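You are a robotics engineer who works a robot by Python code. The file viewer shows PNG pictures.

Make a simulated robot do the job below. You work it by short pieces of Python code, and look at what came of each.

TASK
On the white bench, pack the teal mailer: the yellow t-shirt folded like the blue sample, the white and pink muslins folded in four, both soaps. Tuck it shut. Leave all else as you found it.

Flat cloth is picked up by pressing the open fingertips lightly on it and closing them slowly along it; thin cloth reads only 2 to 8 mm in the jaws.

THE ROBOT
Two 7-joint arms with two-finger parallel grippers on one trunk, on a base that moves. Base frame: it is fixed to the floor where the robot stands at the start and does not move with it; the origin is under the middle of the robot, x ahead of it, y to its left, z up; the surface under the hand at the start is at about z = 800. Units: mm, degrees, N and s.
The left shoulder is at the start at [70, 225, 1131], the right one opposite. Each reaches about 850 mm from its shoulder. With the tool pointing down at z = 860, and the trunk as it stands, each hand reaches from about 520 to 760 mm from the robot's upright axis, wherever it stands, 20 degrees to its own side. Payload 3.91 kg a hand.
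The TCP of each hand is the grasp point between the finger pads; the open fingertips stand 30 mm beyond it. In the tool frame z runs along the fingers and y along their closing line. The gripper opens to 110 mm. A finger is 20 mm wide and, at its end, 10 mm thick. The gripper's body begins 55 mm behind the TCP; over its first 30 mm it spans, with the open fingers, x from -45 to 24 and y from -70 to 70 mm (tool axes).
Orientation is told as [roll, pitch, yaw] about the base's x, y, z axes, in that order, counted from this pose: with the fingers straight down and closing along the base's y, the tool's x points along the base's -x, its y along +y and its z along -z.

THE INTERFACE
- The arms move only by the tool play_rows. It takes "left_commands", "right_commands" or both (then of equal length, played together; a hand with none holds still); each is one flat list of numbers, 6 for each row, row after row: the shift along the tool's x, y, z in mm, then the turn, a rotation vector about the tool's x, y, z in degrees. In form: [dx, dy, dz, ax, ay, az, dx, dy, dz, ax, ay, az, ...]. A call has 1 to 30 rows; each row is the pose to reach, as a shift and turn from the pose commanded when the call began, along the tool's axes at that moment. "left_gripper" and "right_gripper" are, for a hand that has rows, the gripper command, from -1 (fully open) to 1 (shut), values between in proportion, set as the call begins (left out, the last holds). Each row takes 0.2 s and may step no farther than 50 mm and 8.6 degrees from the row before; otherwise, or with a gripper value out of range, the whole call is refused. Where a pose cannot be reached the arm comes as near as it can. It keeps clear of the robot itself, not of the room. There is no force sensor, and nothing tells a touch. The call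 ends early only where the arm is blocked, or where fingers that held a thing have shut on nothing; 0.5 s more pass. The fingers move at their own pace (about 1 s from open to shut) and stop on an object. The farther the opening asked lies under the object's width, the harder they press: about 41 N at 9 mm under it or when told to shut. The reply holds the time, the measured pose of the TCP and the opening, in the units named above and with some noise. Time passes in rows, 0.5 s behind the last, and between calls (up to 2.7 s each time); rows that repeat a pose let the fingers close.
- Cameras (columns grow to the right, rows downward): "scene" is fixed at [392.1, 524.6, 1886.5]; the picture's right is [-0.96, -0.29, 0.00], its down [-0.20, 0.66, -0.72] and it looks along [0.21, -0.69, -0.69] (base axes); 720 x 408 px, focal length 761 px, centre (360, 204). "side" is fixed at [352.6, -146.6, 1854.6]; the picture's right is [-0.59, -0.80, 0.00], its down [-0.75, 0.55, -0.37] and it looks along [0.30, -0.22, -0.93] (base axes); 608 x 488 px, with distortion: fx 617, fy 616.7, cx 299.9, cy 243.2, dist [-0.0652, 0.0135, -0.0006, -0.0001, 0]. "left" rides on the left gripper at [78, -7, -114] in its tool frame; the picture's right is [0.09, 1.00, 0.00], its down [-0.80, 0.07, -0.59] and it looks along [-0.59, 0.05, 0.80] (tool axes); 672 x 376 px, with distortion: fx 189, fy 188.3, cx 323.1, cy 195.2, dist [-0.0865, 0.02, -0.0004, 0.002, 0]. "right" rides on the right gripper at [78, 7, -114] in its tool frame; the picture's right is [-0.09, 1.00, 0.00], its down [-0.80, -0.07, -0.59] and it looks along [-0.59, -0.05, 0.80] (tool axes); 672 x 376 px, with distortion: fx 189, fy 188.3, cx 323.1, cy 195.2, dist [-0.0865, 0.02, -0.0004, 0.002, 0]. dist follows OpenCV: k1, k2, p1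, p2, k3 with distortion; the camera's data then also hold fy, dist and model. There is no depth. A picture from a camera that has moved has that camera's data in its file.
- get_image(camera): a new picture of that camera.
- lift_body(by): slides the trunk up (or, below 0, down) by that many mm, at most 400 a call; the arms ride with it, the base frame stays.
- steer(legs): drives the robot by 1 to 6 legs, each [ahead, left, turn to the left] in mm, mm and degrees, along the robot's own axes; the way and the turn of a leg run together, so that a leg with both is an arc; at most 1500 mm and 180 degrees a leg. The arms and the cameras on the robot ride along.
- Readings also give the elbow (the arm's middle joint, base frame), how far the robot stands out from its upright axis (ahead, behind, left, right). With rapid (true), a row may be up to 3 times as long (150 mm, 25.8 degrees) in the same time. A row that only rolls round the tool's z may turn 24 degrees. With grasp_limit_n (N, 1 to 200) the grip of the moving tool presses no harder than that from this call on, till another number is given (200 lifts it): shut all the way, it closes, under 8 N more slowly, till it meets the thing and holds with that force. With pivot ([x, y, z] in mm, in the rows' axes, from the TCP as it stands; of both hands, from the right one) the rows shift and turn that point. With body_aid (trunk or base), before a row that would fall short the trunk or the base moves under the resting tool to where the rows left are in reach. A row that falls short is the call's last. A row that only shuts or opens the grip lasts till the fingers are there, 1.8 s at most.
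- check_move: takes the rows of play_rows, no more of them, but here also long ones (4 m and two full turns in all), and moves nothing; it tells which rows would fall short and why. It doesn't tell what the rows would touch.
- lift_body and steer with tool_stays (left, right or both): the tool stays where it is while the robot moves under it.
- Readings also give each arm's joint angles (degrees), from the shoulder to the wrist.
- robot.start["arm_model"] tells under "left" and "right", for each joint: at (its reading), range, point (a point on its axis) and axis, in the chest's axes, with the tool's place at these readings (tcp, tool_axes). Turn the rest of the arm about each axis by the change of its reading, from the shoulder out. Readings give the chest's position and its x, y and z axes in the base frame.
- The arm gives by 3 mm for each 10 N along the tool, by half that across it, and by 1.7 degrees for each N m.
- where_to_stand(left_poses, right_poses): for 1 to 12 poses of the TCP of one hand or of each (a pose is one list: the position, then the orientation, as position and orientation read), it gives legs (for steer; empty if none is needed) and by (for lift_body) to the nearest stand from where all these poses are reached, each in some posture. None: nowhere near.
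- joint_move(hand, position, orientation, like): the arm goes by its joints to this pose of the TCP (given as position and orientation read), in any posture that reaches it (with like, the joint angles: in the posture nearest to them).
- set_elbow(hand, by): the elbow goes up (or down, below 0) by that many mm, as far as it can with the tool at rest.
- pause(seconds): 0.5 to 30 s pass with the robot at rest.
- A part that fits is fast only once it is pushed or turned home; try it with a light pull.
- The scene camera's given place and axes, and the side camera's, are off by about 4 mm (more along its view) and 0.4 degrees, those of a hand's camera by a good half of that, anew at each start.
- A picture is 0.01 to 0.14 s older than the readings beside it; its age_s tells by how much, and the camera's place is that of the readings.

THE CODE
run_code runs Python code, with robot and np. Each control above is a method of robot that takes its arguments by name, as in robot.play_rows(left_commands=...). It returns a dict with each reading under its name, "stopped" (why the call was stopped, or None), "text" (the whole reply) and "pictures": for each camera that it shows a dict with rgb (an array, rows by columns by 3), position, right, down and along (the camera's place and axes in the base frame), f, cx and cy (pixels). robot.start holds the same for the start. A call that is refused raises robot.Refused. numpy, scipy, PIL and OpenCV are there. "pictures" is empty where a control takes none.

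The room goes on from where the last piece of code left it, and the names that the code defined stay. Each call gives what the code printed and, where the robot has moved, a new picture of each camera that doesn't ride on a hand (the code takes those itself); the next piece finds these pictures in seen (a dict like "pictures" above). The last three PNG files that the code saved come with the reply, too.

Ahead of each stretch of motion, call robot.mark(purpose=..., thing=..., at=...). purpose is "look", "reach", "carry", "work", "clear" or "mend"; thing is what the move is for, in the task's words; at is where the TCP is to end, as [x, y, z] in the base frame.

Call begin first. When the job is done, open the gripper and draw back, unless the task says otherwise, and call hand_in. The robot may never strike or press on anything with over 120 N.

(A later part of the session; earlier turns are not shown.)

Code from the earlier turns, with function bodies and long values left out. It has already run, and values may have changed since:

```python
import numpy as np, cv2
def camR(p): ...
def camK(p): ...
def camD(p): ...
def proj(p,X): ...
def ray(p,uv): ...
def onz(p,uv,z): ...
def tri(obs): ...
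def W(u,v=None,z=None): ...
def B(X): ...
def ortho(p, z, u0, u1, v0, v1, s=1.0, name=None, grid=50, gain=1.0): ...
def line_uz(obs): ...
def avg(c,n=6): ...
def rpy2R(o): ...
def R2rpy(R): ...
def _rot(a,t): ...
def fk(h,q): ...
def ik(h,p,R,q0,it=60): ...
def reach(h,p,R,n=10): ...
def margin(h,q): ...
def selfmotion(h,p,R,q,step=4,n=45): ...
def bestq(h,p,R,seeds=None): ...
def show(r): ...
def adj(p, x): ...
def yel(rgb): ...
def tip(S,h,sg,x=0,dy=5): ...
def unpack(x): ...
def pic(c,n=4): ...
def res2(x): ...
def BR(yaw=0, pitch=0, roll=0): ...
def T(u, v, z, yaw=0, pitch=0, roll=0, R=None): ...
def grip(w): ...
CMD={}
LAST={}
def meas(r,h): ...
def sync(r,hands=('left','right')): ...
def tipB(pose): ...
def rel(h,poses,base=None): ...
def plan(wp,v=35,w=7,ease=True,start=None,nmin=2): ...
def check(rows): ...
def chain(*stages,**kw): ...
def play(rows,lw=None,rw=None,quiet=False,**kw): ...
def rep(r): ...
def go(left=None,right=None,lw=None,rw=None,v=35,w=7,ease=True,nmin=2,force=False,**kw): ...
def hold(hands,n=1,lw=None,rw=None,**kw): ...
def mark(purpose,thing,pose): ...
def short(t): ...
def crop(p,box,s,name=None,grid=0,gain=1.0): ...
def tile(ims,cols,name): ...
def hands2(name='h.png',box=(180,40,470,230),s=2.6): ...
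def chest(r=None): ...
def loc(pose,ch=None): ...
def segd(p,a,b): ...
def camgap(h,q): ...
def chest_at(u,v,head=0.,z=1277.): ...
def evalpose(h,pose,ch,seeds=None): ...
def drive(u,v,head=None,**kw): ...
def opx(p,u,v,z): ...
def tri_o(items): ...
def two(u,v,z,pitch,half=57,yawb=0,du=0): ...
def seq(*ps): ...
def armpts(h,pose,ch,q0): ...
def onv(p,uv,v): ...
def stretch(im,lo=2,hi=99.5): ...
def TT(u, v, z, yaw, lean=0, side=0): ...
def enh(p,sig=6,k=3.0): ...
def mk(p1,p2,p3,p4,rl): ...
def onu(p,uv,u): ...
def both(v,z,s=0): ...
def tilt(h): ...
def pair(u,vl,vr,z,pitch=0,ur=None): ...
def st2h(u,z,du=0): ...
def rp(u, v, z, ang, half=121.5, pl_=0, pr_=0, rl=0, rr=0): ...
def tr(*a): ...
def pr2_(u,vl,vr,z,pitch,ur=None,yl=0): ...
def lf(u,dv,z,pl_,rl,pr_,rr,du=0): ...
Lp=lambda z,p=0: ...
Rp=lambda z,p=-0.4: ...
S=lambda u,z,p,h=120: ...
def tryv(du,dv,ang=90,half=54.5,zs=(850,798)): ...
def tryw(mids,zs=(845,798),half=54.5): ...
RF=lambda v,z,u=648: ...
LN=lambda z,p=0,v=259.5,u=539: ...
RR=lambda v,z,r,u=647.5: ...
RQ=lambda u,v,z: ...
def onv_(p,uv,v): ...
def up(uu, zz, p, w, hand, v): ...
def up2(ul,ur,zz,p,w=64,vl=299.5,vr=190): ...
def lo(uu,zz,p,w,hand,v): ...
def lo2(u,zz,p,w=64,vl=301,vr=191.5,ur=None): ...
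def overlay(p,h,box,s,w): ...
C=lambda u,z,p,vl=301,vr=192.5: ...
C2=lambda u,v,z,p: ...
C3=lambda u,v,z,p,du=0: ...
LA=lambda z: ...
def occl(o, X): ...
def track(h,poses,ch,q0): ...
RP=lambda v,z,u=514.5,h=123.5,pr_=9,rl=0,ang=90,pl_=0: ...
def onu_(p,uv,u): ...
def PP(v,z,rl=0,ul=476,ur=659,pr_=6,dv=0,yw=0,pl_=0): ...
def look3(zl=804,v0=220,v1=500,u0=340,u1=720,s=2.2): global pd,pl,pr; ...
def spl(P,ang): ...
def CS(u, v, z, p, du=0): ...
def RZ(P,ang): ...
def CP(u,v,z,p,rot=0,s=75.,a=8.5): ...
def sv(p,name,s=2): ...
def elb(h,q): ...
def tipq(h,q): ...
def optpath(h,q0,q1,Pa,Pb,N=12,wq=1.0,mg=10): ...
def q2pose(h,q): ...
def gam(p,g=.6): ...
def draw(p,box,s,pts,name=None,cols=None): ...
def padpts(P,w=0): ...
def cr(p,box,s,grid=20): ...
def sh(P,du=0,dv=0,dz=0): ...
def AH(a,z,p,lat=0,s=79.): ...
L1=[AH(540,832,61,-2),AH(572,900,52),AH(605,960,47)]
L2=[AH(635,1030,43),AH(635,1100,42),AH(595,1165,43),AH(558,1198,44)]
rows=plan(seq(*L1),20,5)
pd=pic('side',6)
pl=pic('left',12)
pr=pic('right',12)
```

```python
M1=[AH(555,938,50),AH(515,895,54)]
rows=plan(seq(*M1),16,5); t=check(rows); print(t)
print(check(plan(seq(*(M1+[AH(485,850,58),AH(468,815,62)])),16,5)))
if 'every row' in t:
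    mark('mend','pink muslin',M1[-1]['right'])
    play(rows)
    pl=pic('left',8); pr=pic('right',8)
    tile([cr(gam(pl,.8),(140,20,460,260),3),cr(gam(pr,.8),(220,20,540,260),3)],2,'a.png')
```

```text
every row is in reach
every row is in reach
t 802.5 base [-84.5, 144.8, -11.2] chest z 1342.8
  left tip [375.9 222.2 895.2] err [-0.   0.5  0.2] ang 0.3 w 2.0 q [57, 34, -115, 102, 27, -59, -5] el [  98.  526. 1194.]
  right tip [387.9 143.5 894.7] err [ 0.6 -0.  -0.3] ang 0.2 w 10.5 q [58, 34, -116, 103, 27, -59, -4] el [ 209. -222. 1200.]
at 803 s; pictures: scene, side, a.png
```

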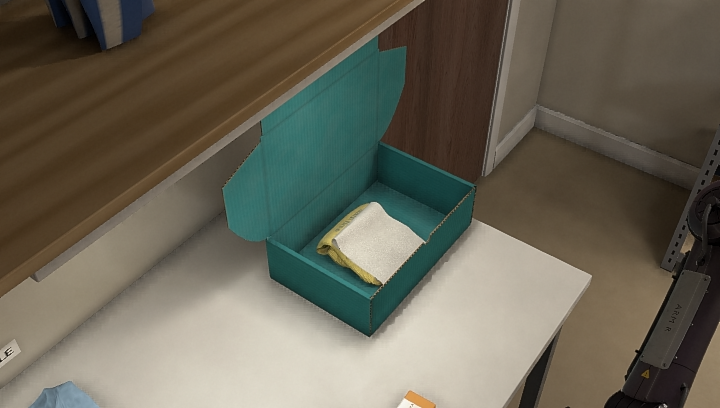

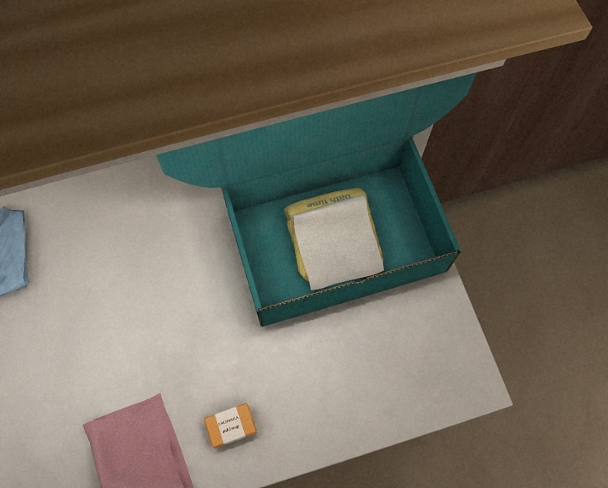

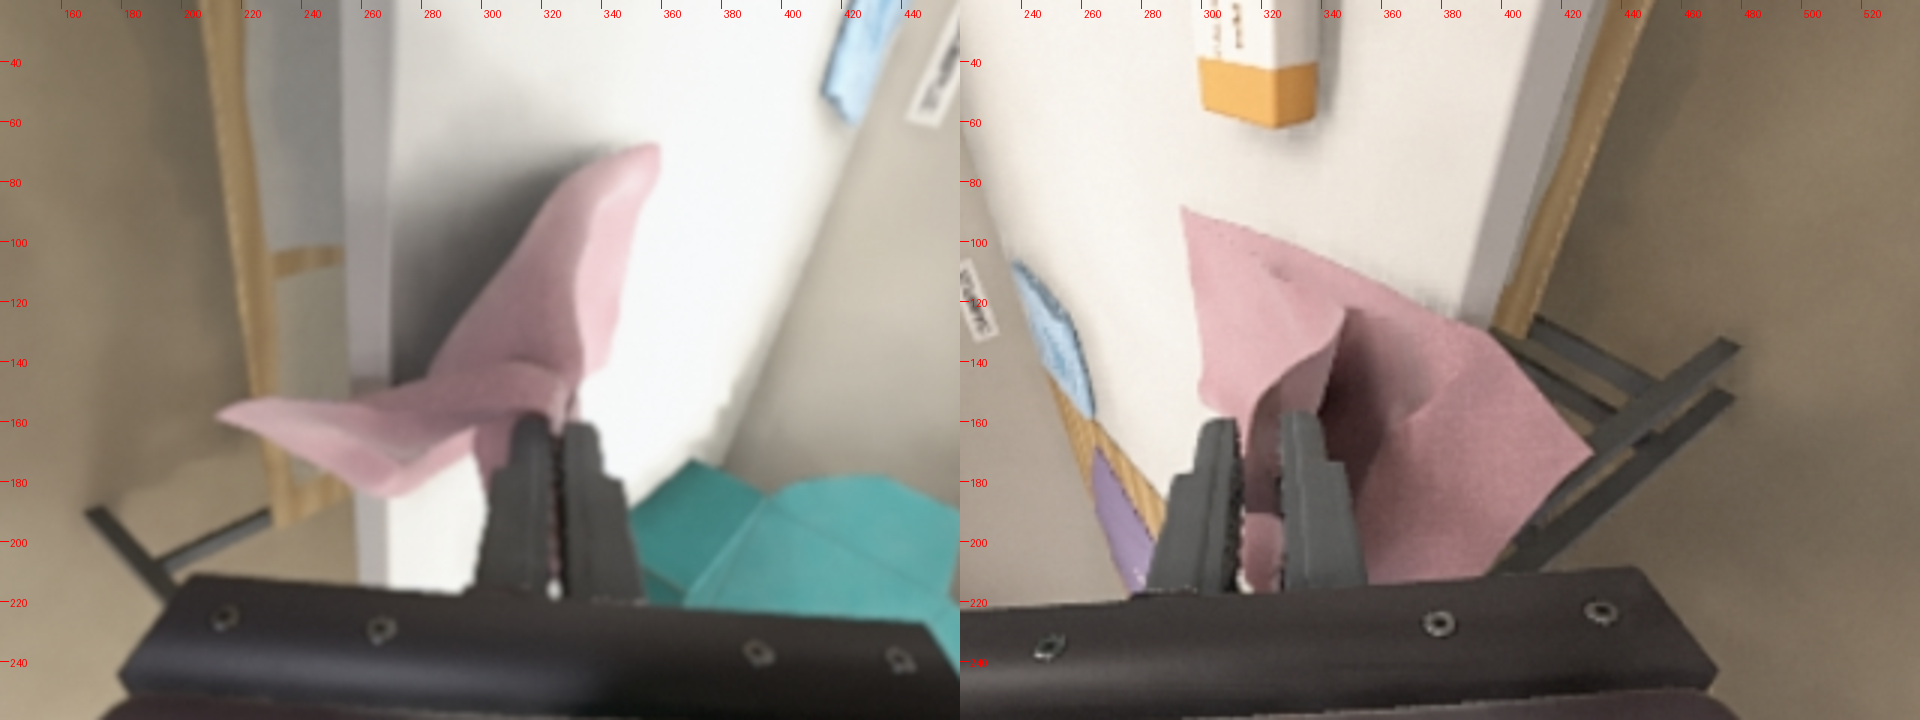

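```python
tr((pl,(211,158)),(pr,(430,170)))
for uv in [(293,88),(340,103),(380,122),(396,129)]:
    print(uv,[B(onz(pr,uv,z)).round() for z in (802,810)])
print('N edge',B(onz(pr,(325,110),806)).round())
M2=[AH(495,852,58),AH(484,820,62)]
rows=plan(seq(*M2),14,5); t=check(rows); print(t)
if 'every row' in t:
    mark('mend','pink muslin',M2[-1]['right'])
    play(rows)
    pl=pic('left',8); pr=pic('right',8)
    tile([cr(gam(pl,.7),(200,40,460,240),3.6),cr(gam(pr,.7),(200,40,460,240),3.6)],2,'a.png')
```

```text
[344. 186. 761.] [0.3, 0.3] from hand 147
(293, 88) [array([588., 158., 802.]), array([573., 151., 810.])]
(340, 103) [array([469., 140., 802.]), array([460., 135., 810.])]
(380, 122) [array([404., 137., 802.]), array([398., 131., 810.])]
(396, 129) [array([383., 135., 802.]), array([378., 130., 810.])]
N edge [495. 159. 806.]
every row is in reach
t 804.6 base [-84.5, 144.8, -11.2] chest z 1343.0
  left tip [345.7 217.1 820.1] err [ 0.5 -0.2  0.1] ang 0.4 w 2.0 q [45, 22, -125, 83, 57, -52, -18] el [  87.  471. 1136.]
  right tip [357.  138.7 819.8] err [ 0.4 -0.4 -0.2] ang 0.2 w 10.5 q [46, 23, -126, 84, 58, -52, -18] el [ 180. -174. 1137.]
at 805 s; pictures: scene, side, a.png
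```

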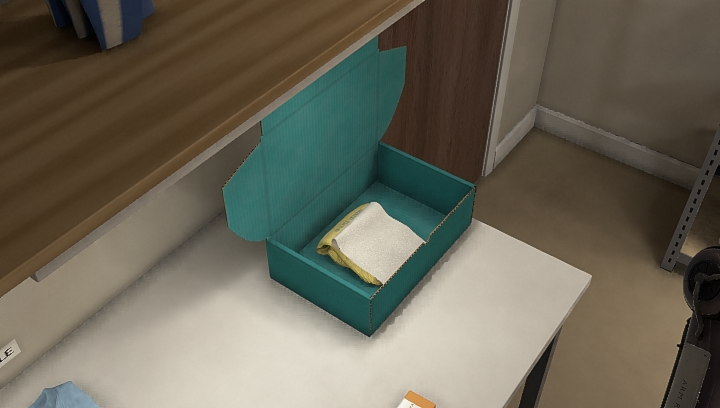

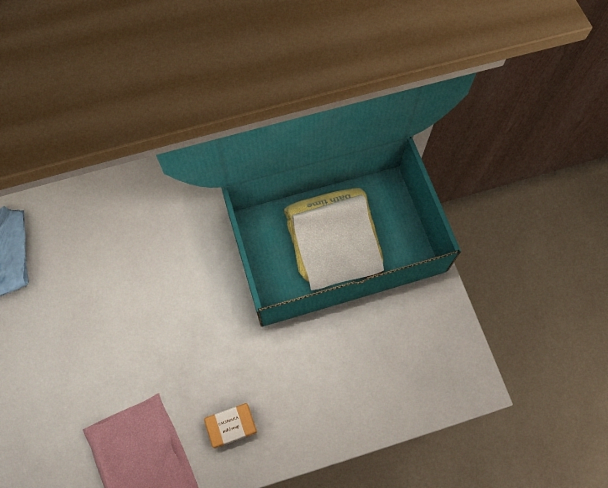

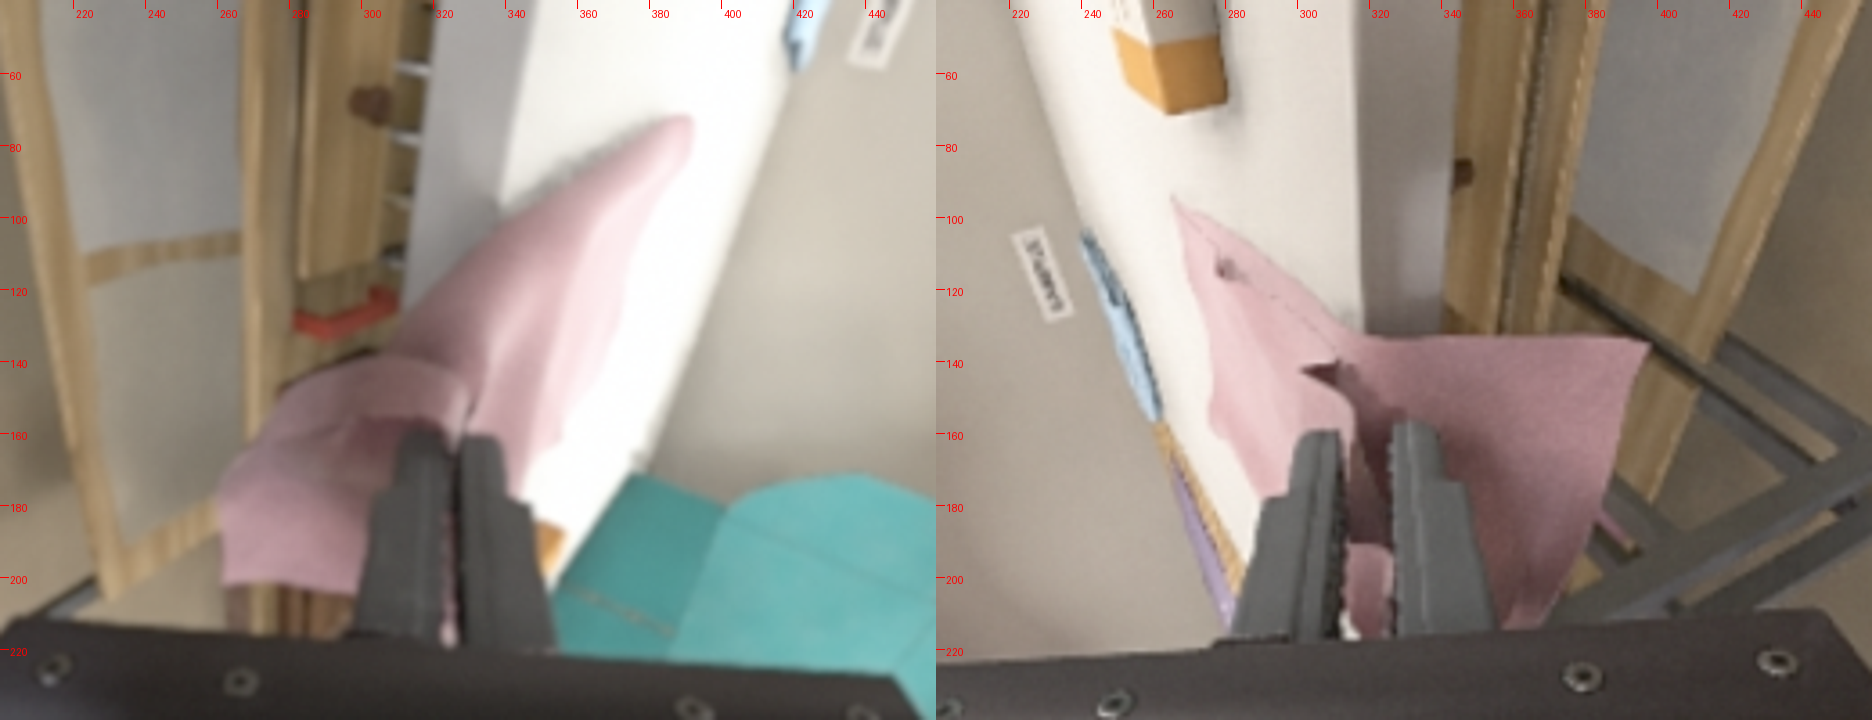

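```python
tr((pl,(261,201)),(pr,(397,135)))
pd0=pic('side',4)
M3=[AH(500,812,63),AH(522,808,64)]
rows=plan(seq(*M3),8,5); t=check(rows); print(t)
if 'every row' in t:
    mark('mend','pink muslin',M3[-1]['right'])
    play(rows)
    pl=pic('left',8); pr=pic('right',8); pd=pic('side',4)
    tile([cr(gam(pl,.7),(200,40,460,240),3.6),cr(gam(pr,.7),(200,40,460,240),3.6),cr(pd0,(50,340,260,488),4),cr(pd,(50,340,260,488),4)],2,'a.png')
```

```text
[356. 130. 736.] [0.0, 0.0] from hand 85
every row is in reach
t 806.3 base [-84.5, 144.8, -11.2] chest z 1343.0
  left tip [382.6 222.8 807.9] err [-0.3  0.1 -0.1] ang 0.4 w 2.0 q [44, 20, -121, 75, 51, -47, -13] el [  87.  461. 1131.]
  right tip [394.5 144.3 807.9] err [ 0.3 -0.2 -0.1] ang 0.3 w 10.5 q [45, 22, -122, 76, 51, -47, -13] el [ 179. -165. 1133.]
at 806 s; pictures: scene, side, a.png
```

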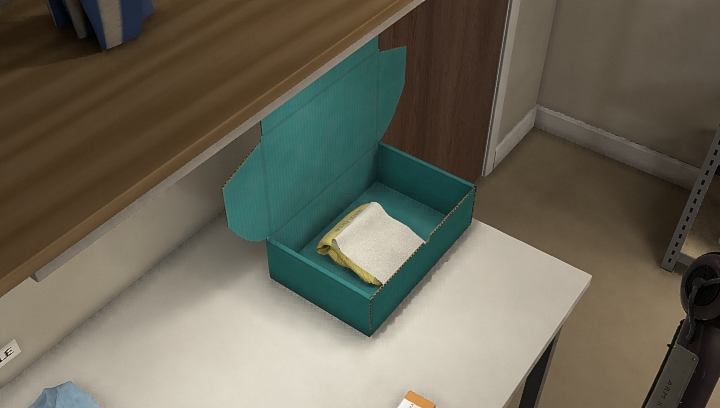

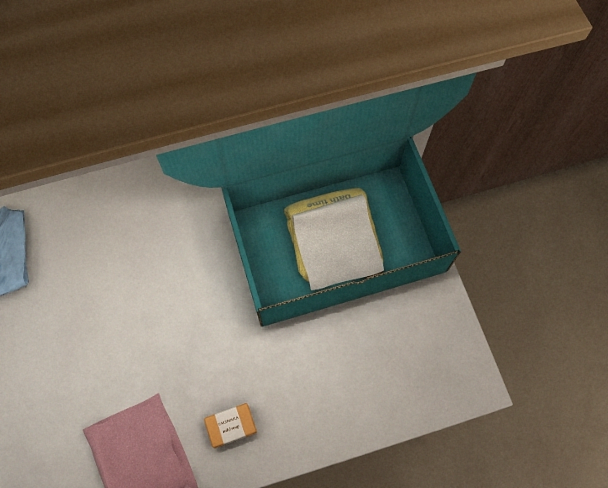

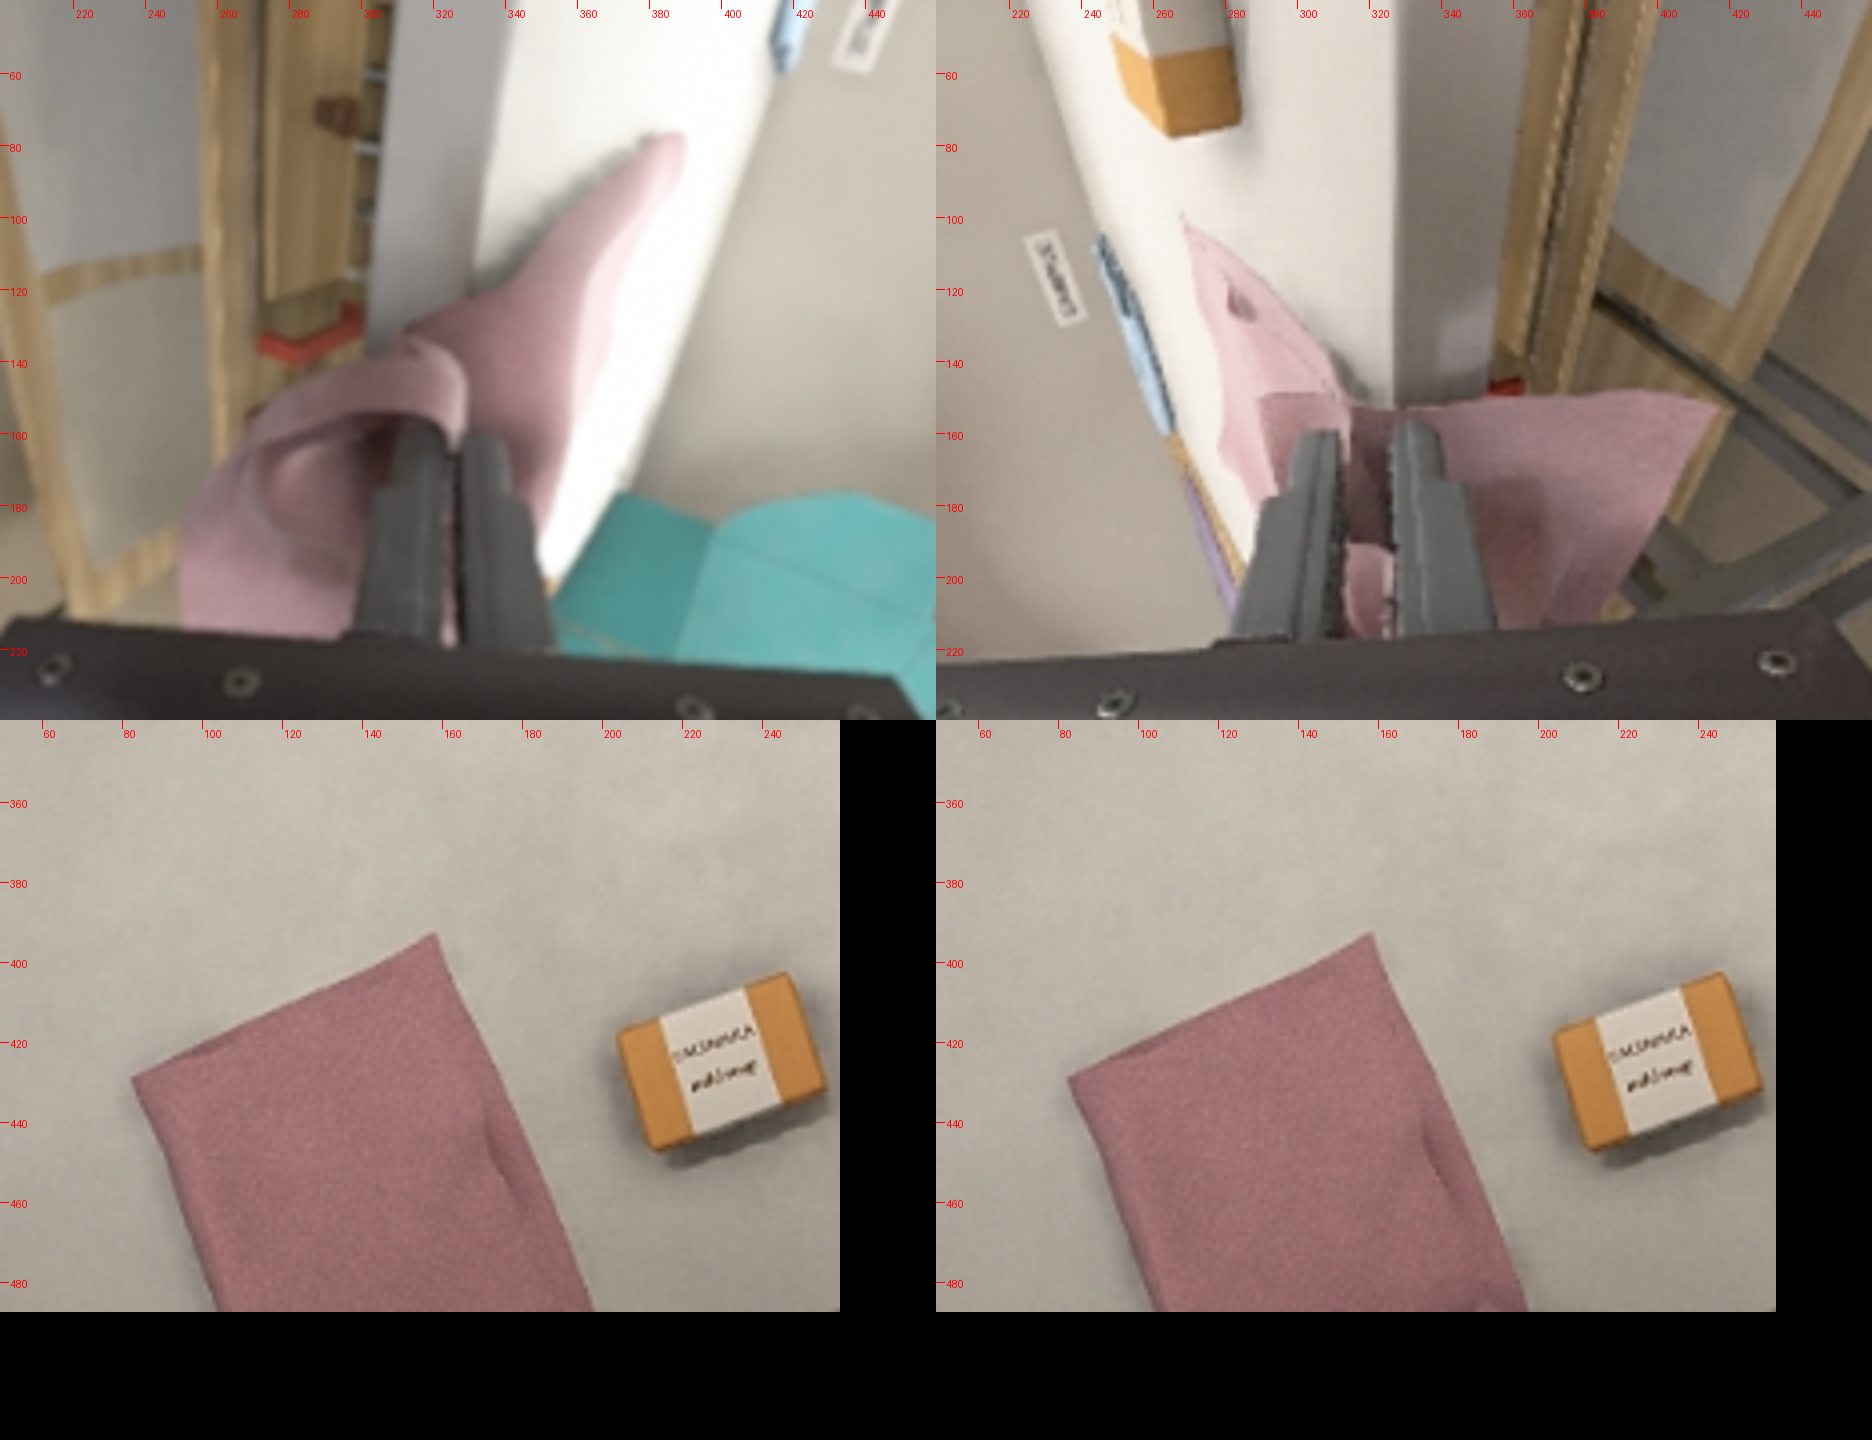

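```python
im=ortho(pd,803,400,680,60,340,3,grid=20); im.save('a.png')
def low(P,w,z):
    # shift pose P so that its lowest fingertip edge is at height z
    tip=P[0]+30*P[1][:,2]; R=P[1]
    zs=[(tip+a*10*R[:,0]+b*(w/2+10)*R[:,1])[2] for a in(-1,1) for b in(-1,1)]
    return (P[0]+np.array([0,0,z-min(zs)]),R)
def RP(u,v,z,p,rot=10): return RZ(T(u,v,z,yaw=90,pitch=p),rot)
P0=CMD['right']
e1=sh(P0,-8,-34,4)
e2=RP(410,112,850,52)
d0=low(RP(482,182,830,40),26,825); d1=low(RP(490,184,830,40),26,800.5); d2=low(RP(532,191,830,40),26,800.5)
print(tipB(d1))
rows=plan({'right':[e1,e2,d0,d1,d2]},20,6); print(len(rows['right'])); print(check(rows))
```

```text
[490.         184.         815.28411502]
15
every row is in reach
at 806 s; pictures: scene, side, a.png
```

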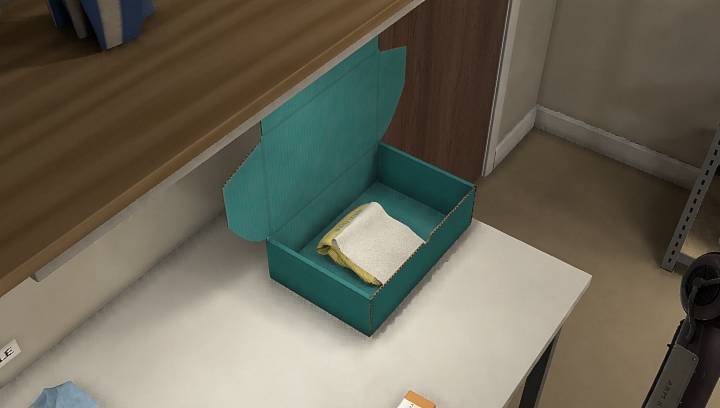

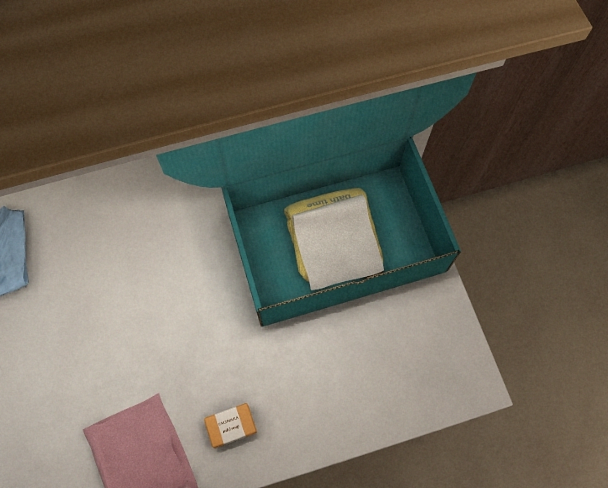

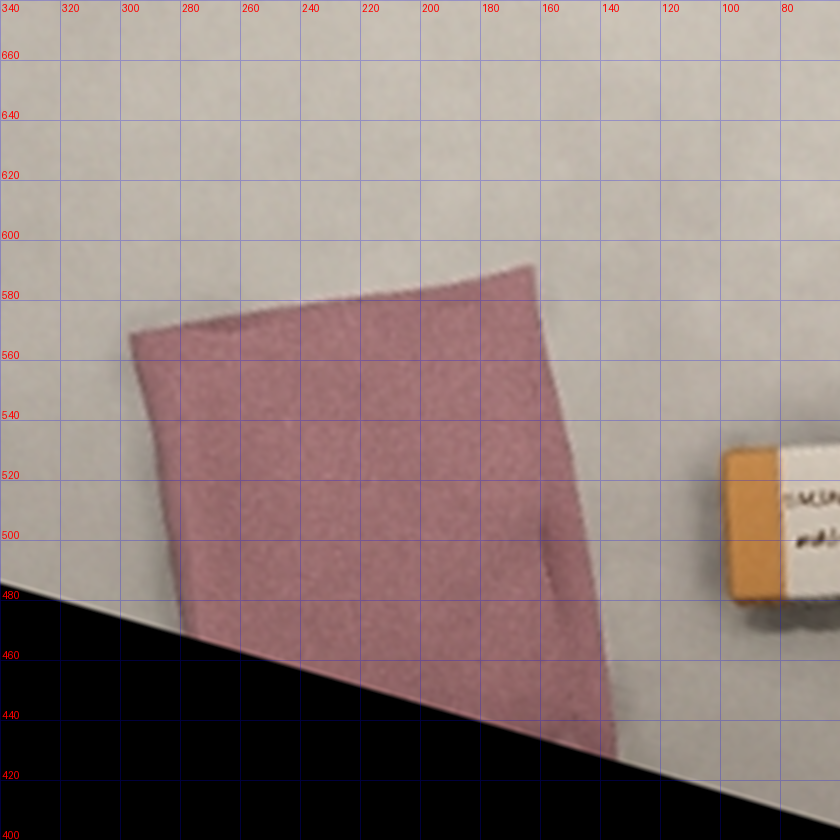

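```python
d0=low(RP(520,203,830,50),26,828); d1=low(RP(530,206,830,50),26,800.5); d2=low(RP(586,216,830,50),26,800.5)
e1=sh(P0,-10,-34,8); e2=RP(420,125,862,54)
Lf=sh(CMD['left'],18,3,3)
print(check(plan({'right':[e1,e2,d0,d1,d2],'left':[CMD['left']]*4+[Lf]},20,6)))
mark('mend','pink muslin',d0)
hold(['right'],2,rw=26,grasp_limit_n=200,quiet=True)
go(right=[e1,e2,d0],v=[14,30,30],w=6)
pl=pic('left',8); pr=pic('right',8); pd=pic('side',4)
tile([cr(gam(pl,.7),(200,40,460,240),3.6),cr(gam(pr,.7),(220,40,480,240),3.6)],2,'a.png')
```

```text
every row is in reach
t 810.1 base [-84.5, 144.8, -11.2] chest z 1342.8
  left tip [382.9 223.5 808.1] err [0.1 0.8 0.1] ang 0.3 w 2.0 q [44, 20, -121, 75, 51, -48, -13] el [  87.  461. 1131.]
  right tip [520.7 203.2 844.8] err [ 0.7  0.2 -0.8] ang 0.3 w 25.5 q [47, 13, -87, 63, 3, -49, -7] el [ 198. -115. 1142.]
at 810 s; pictures: scene, side, a.png
```

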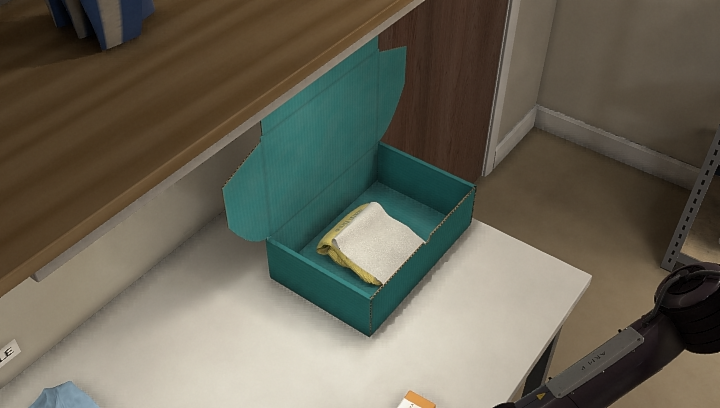

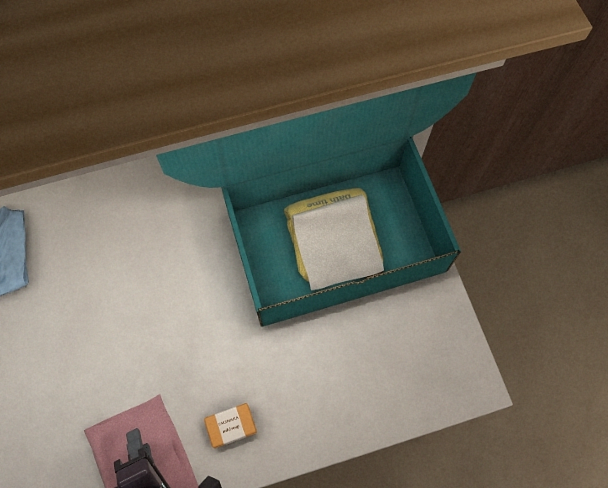

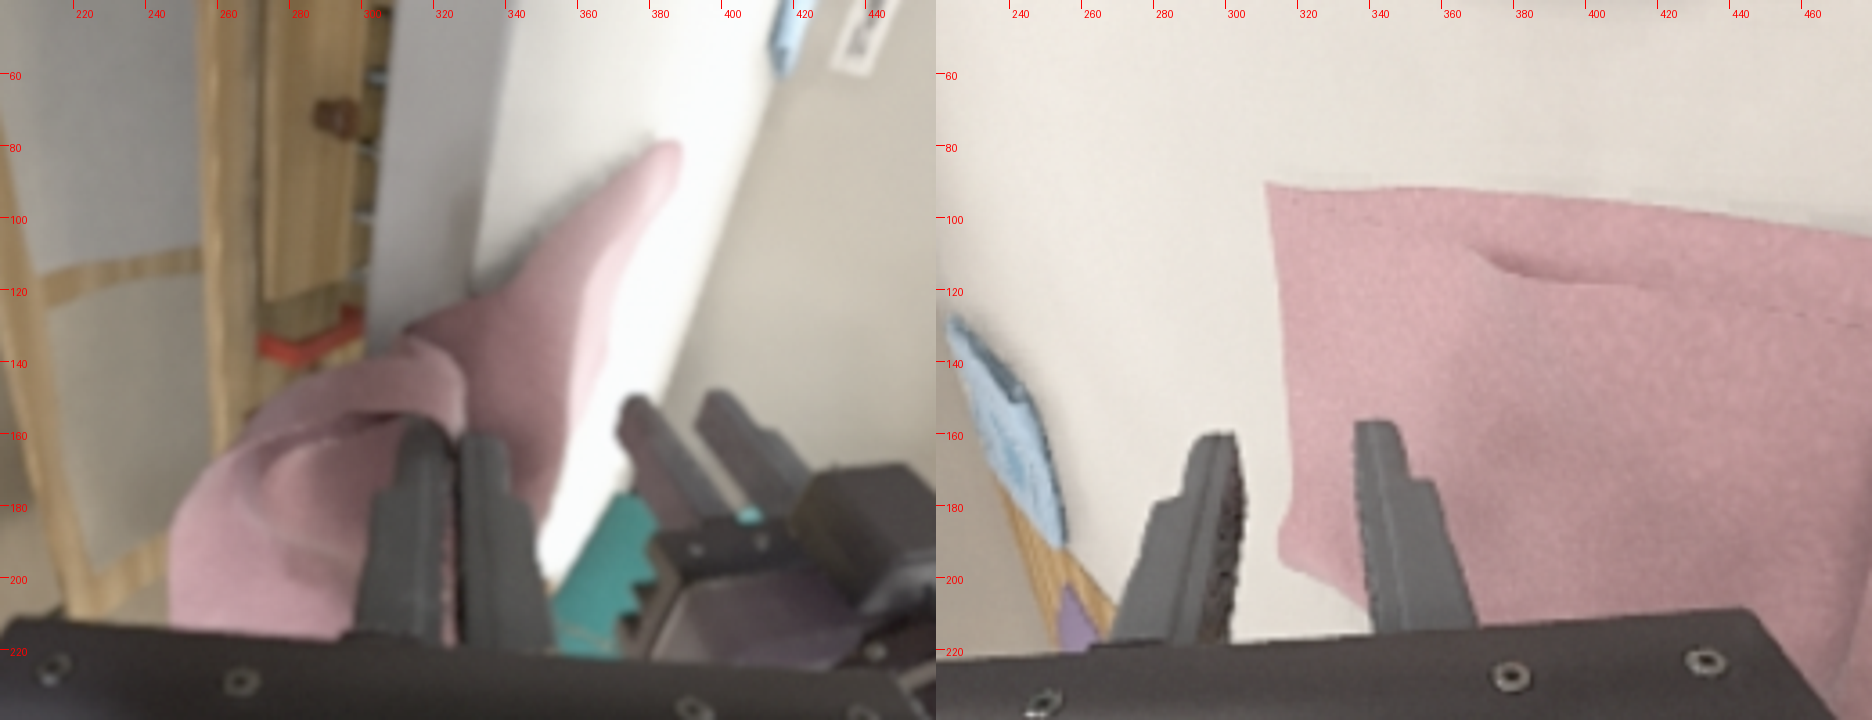

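```python
dm=low(RP(560,211,830,50),26,800.5)
mark('mend','pink muslin',d2)
rows=plan({'right':[d1]},12,6); r2=plan({'right':[dm]},9,6,start={'right':d1})
play({'right':rows['right']+r2['right']})
pl=pic('left',8); pr=pic('right',8); pd=pic('side',4)
tile([cr(gam(pl,.7),(200,40,460,240),3.6),cr(gam(pr,.7),(280,40,640,260),2.6),ortho(pd,803,400,680,60,340,2.5,grid=20),ortho(pr,803,340,680,60,340,2.2,grid=20)],2,'a.png')
```

```text
t 812.1 base [-84.5, 144.9, -11.2] chest z 1342.8
  left tip [382.8 223.7 808.2] err [-0.   1.   0.2] ang 0.3 w 2.0 q [44, 20, -121, 75, 51, -48, -13] el [  87.  461. 1130.]
  right tip [559.8 212.4 819.4] err [-0.2  1.4  1.2] ang 0.3 w 25.2 q [48, 3, -86, 42, 2, -38, -6] el [ 196.  -61. 1143.]
at 812 s; pictures: scene, side, a.png
```

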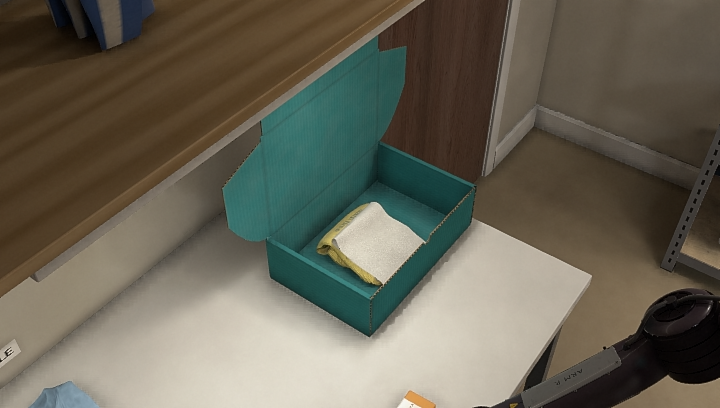

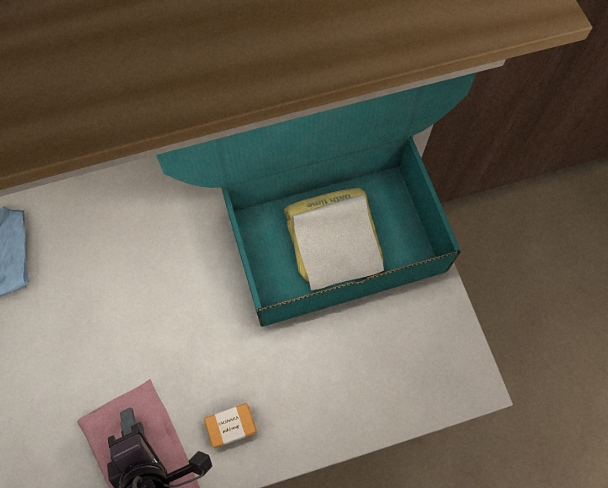

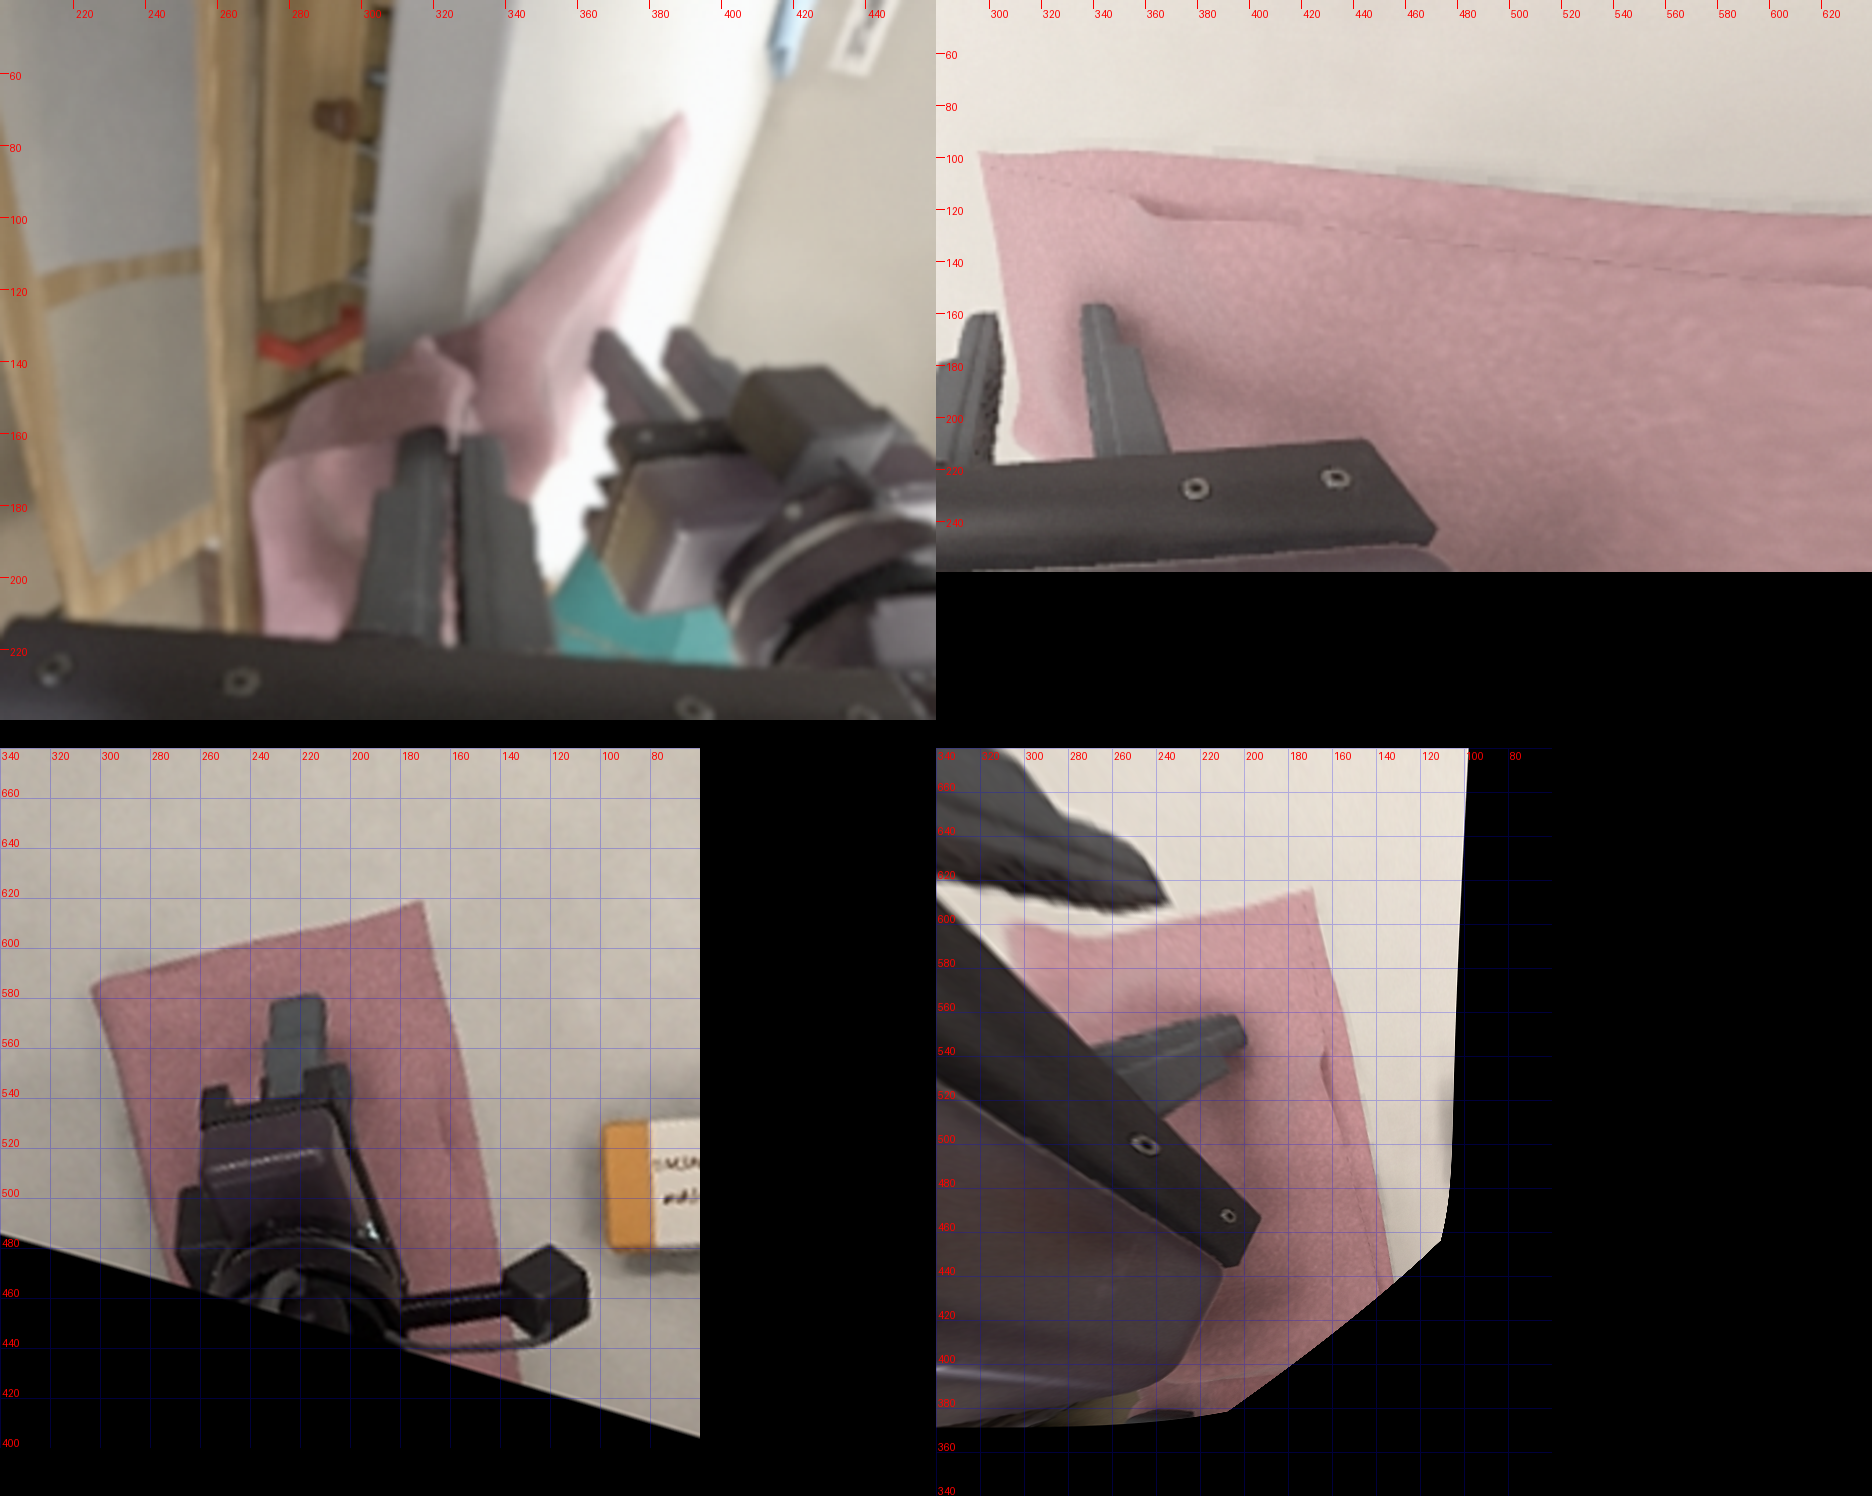

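```python
d2=low(RP(587,213,830,51),26,800.8)
Lf=sh(CMD['left'],17,2,4)
d3=low(RP(575,205,830,51),26,828)
mark('mend','pink muslin',d2)
r1=plan({'right':[d2],'left':[Lf]},8,6); t=check(r1); print(t)
play(r1,quiet=True)
back=RP(430,150,868,56)
go(right=[d3,back],v=[16,32])
pl=pic('left',8); pr=pic('right',8); pd=pic('side',4)
tile([cr(gam(pl,.7),(200,40,460,240),3.6),cr(gam(pr,.7),(240,40,500,240),3.6),ortho(pd,803,400,680,60,340,2.5,grid=20),ortho(pr,803,340,680,60,340,2.2,grid=20)],2,'a.png')
```

```text
every row is in reach
t 816.0 base [-84.5, 144.9, -11.2] chest z 1342.2
  left tip [400.1 225.5 811.7] err [ 0.3  0.8 -0.3] ang 0.4 w 2.0 q [45, 20, -119, 74, 47, -46, -12] el [  91.  463. 1133.]
  right tip [430.4 149.7 867.7] err [ 0.4 -0.3 -0.3] ang 0.2 w 25.5 q [50, 27, -107, 89, 28, -60, -11] el [ 198. -189. 1162.]
at 816 s; pictures: scene, side, a.png
```

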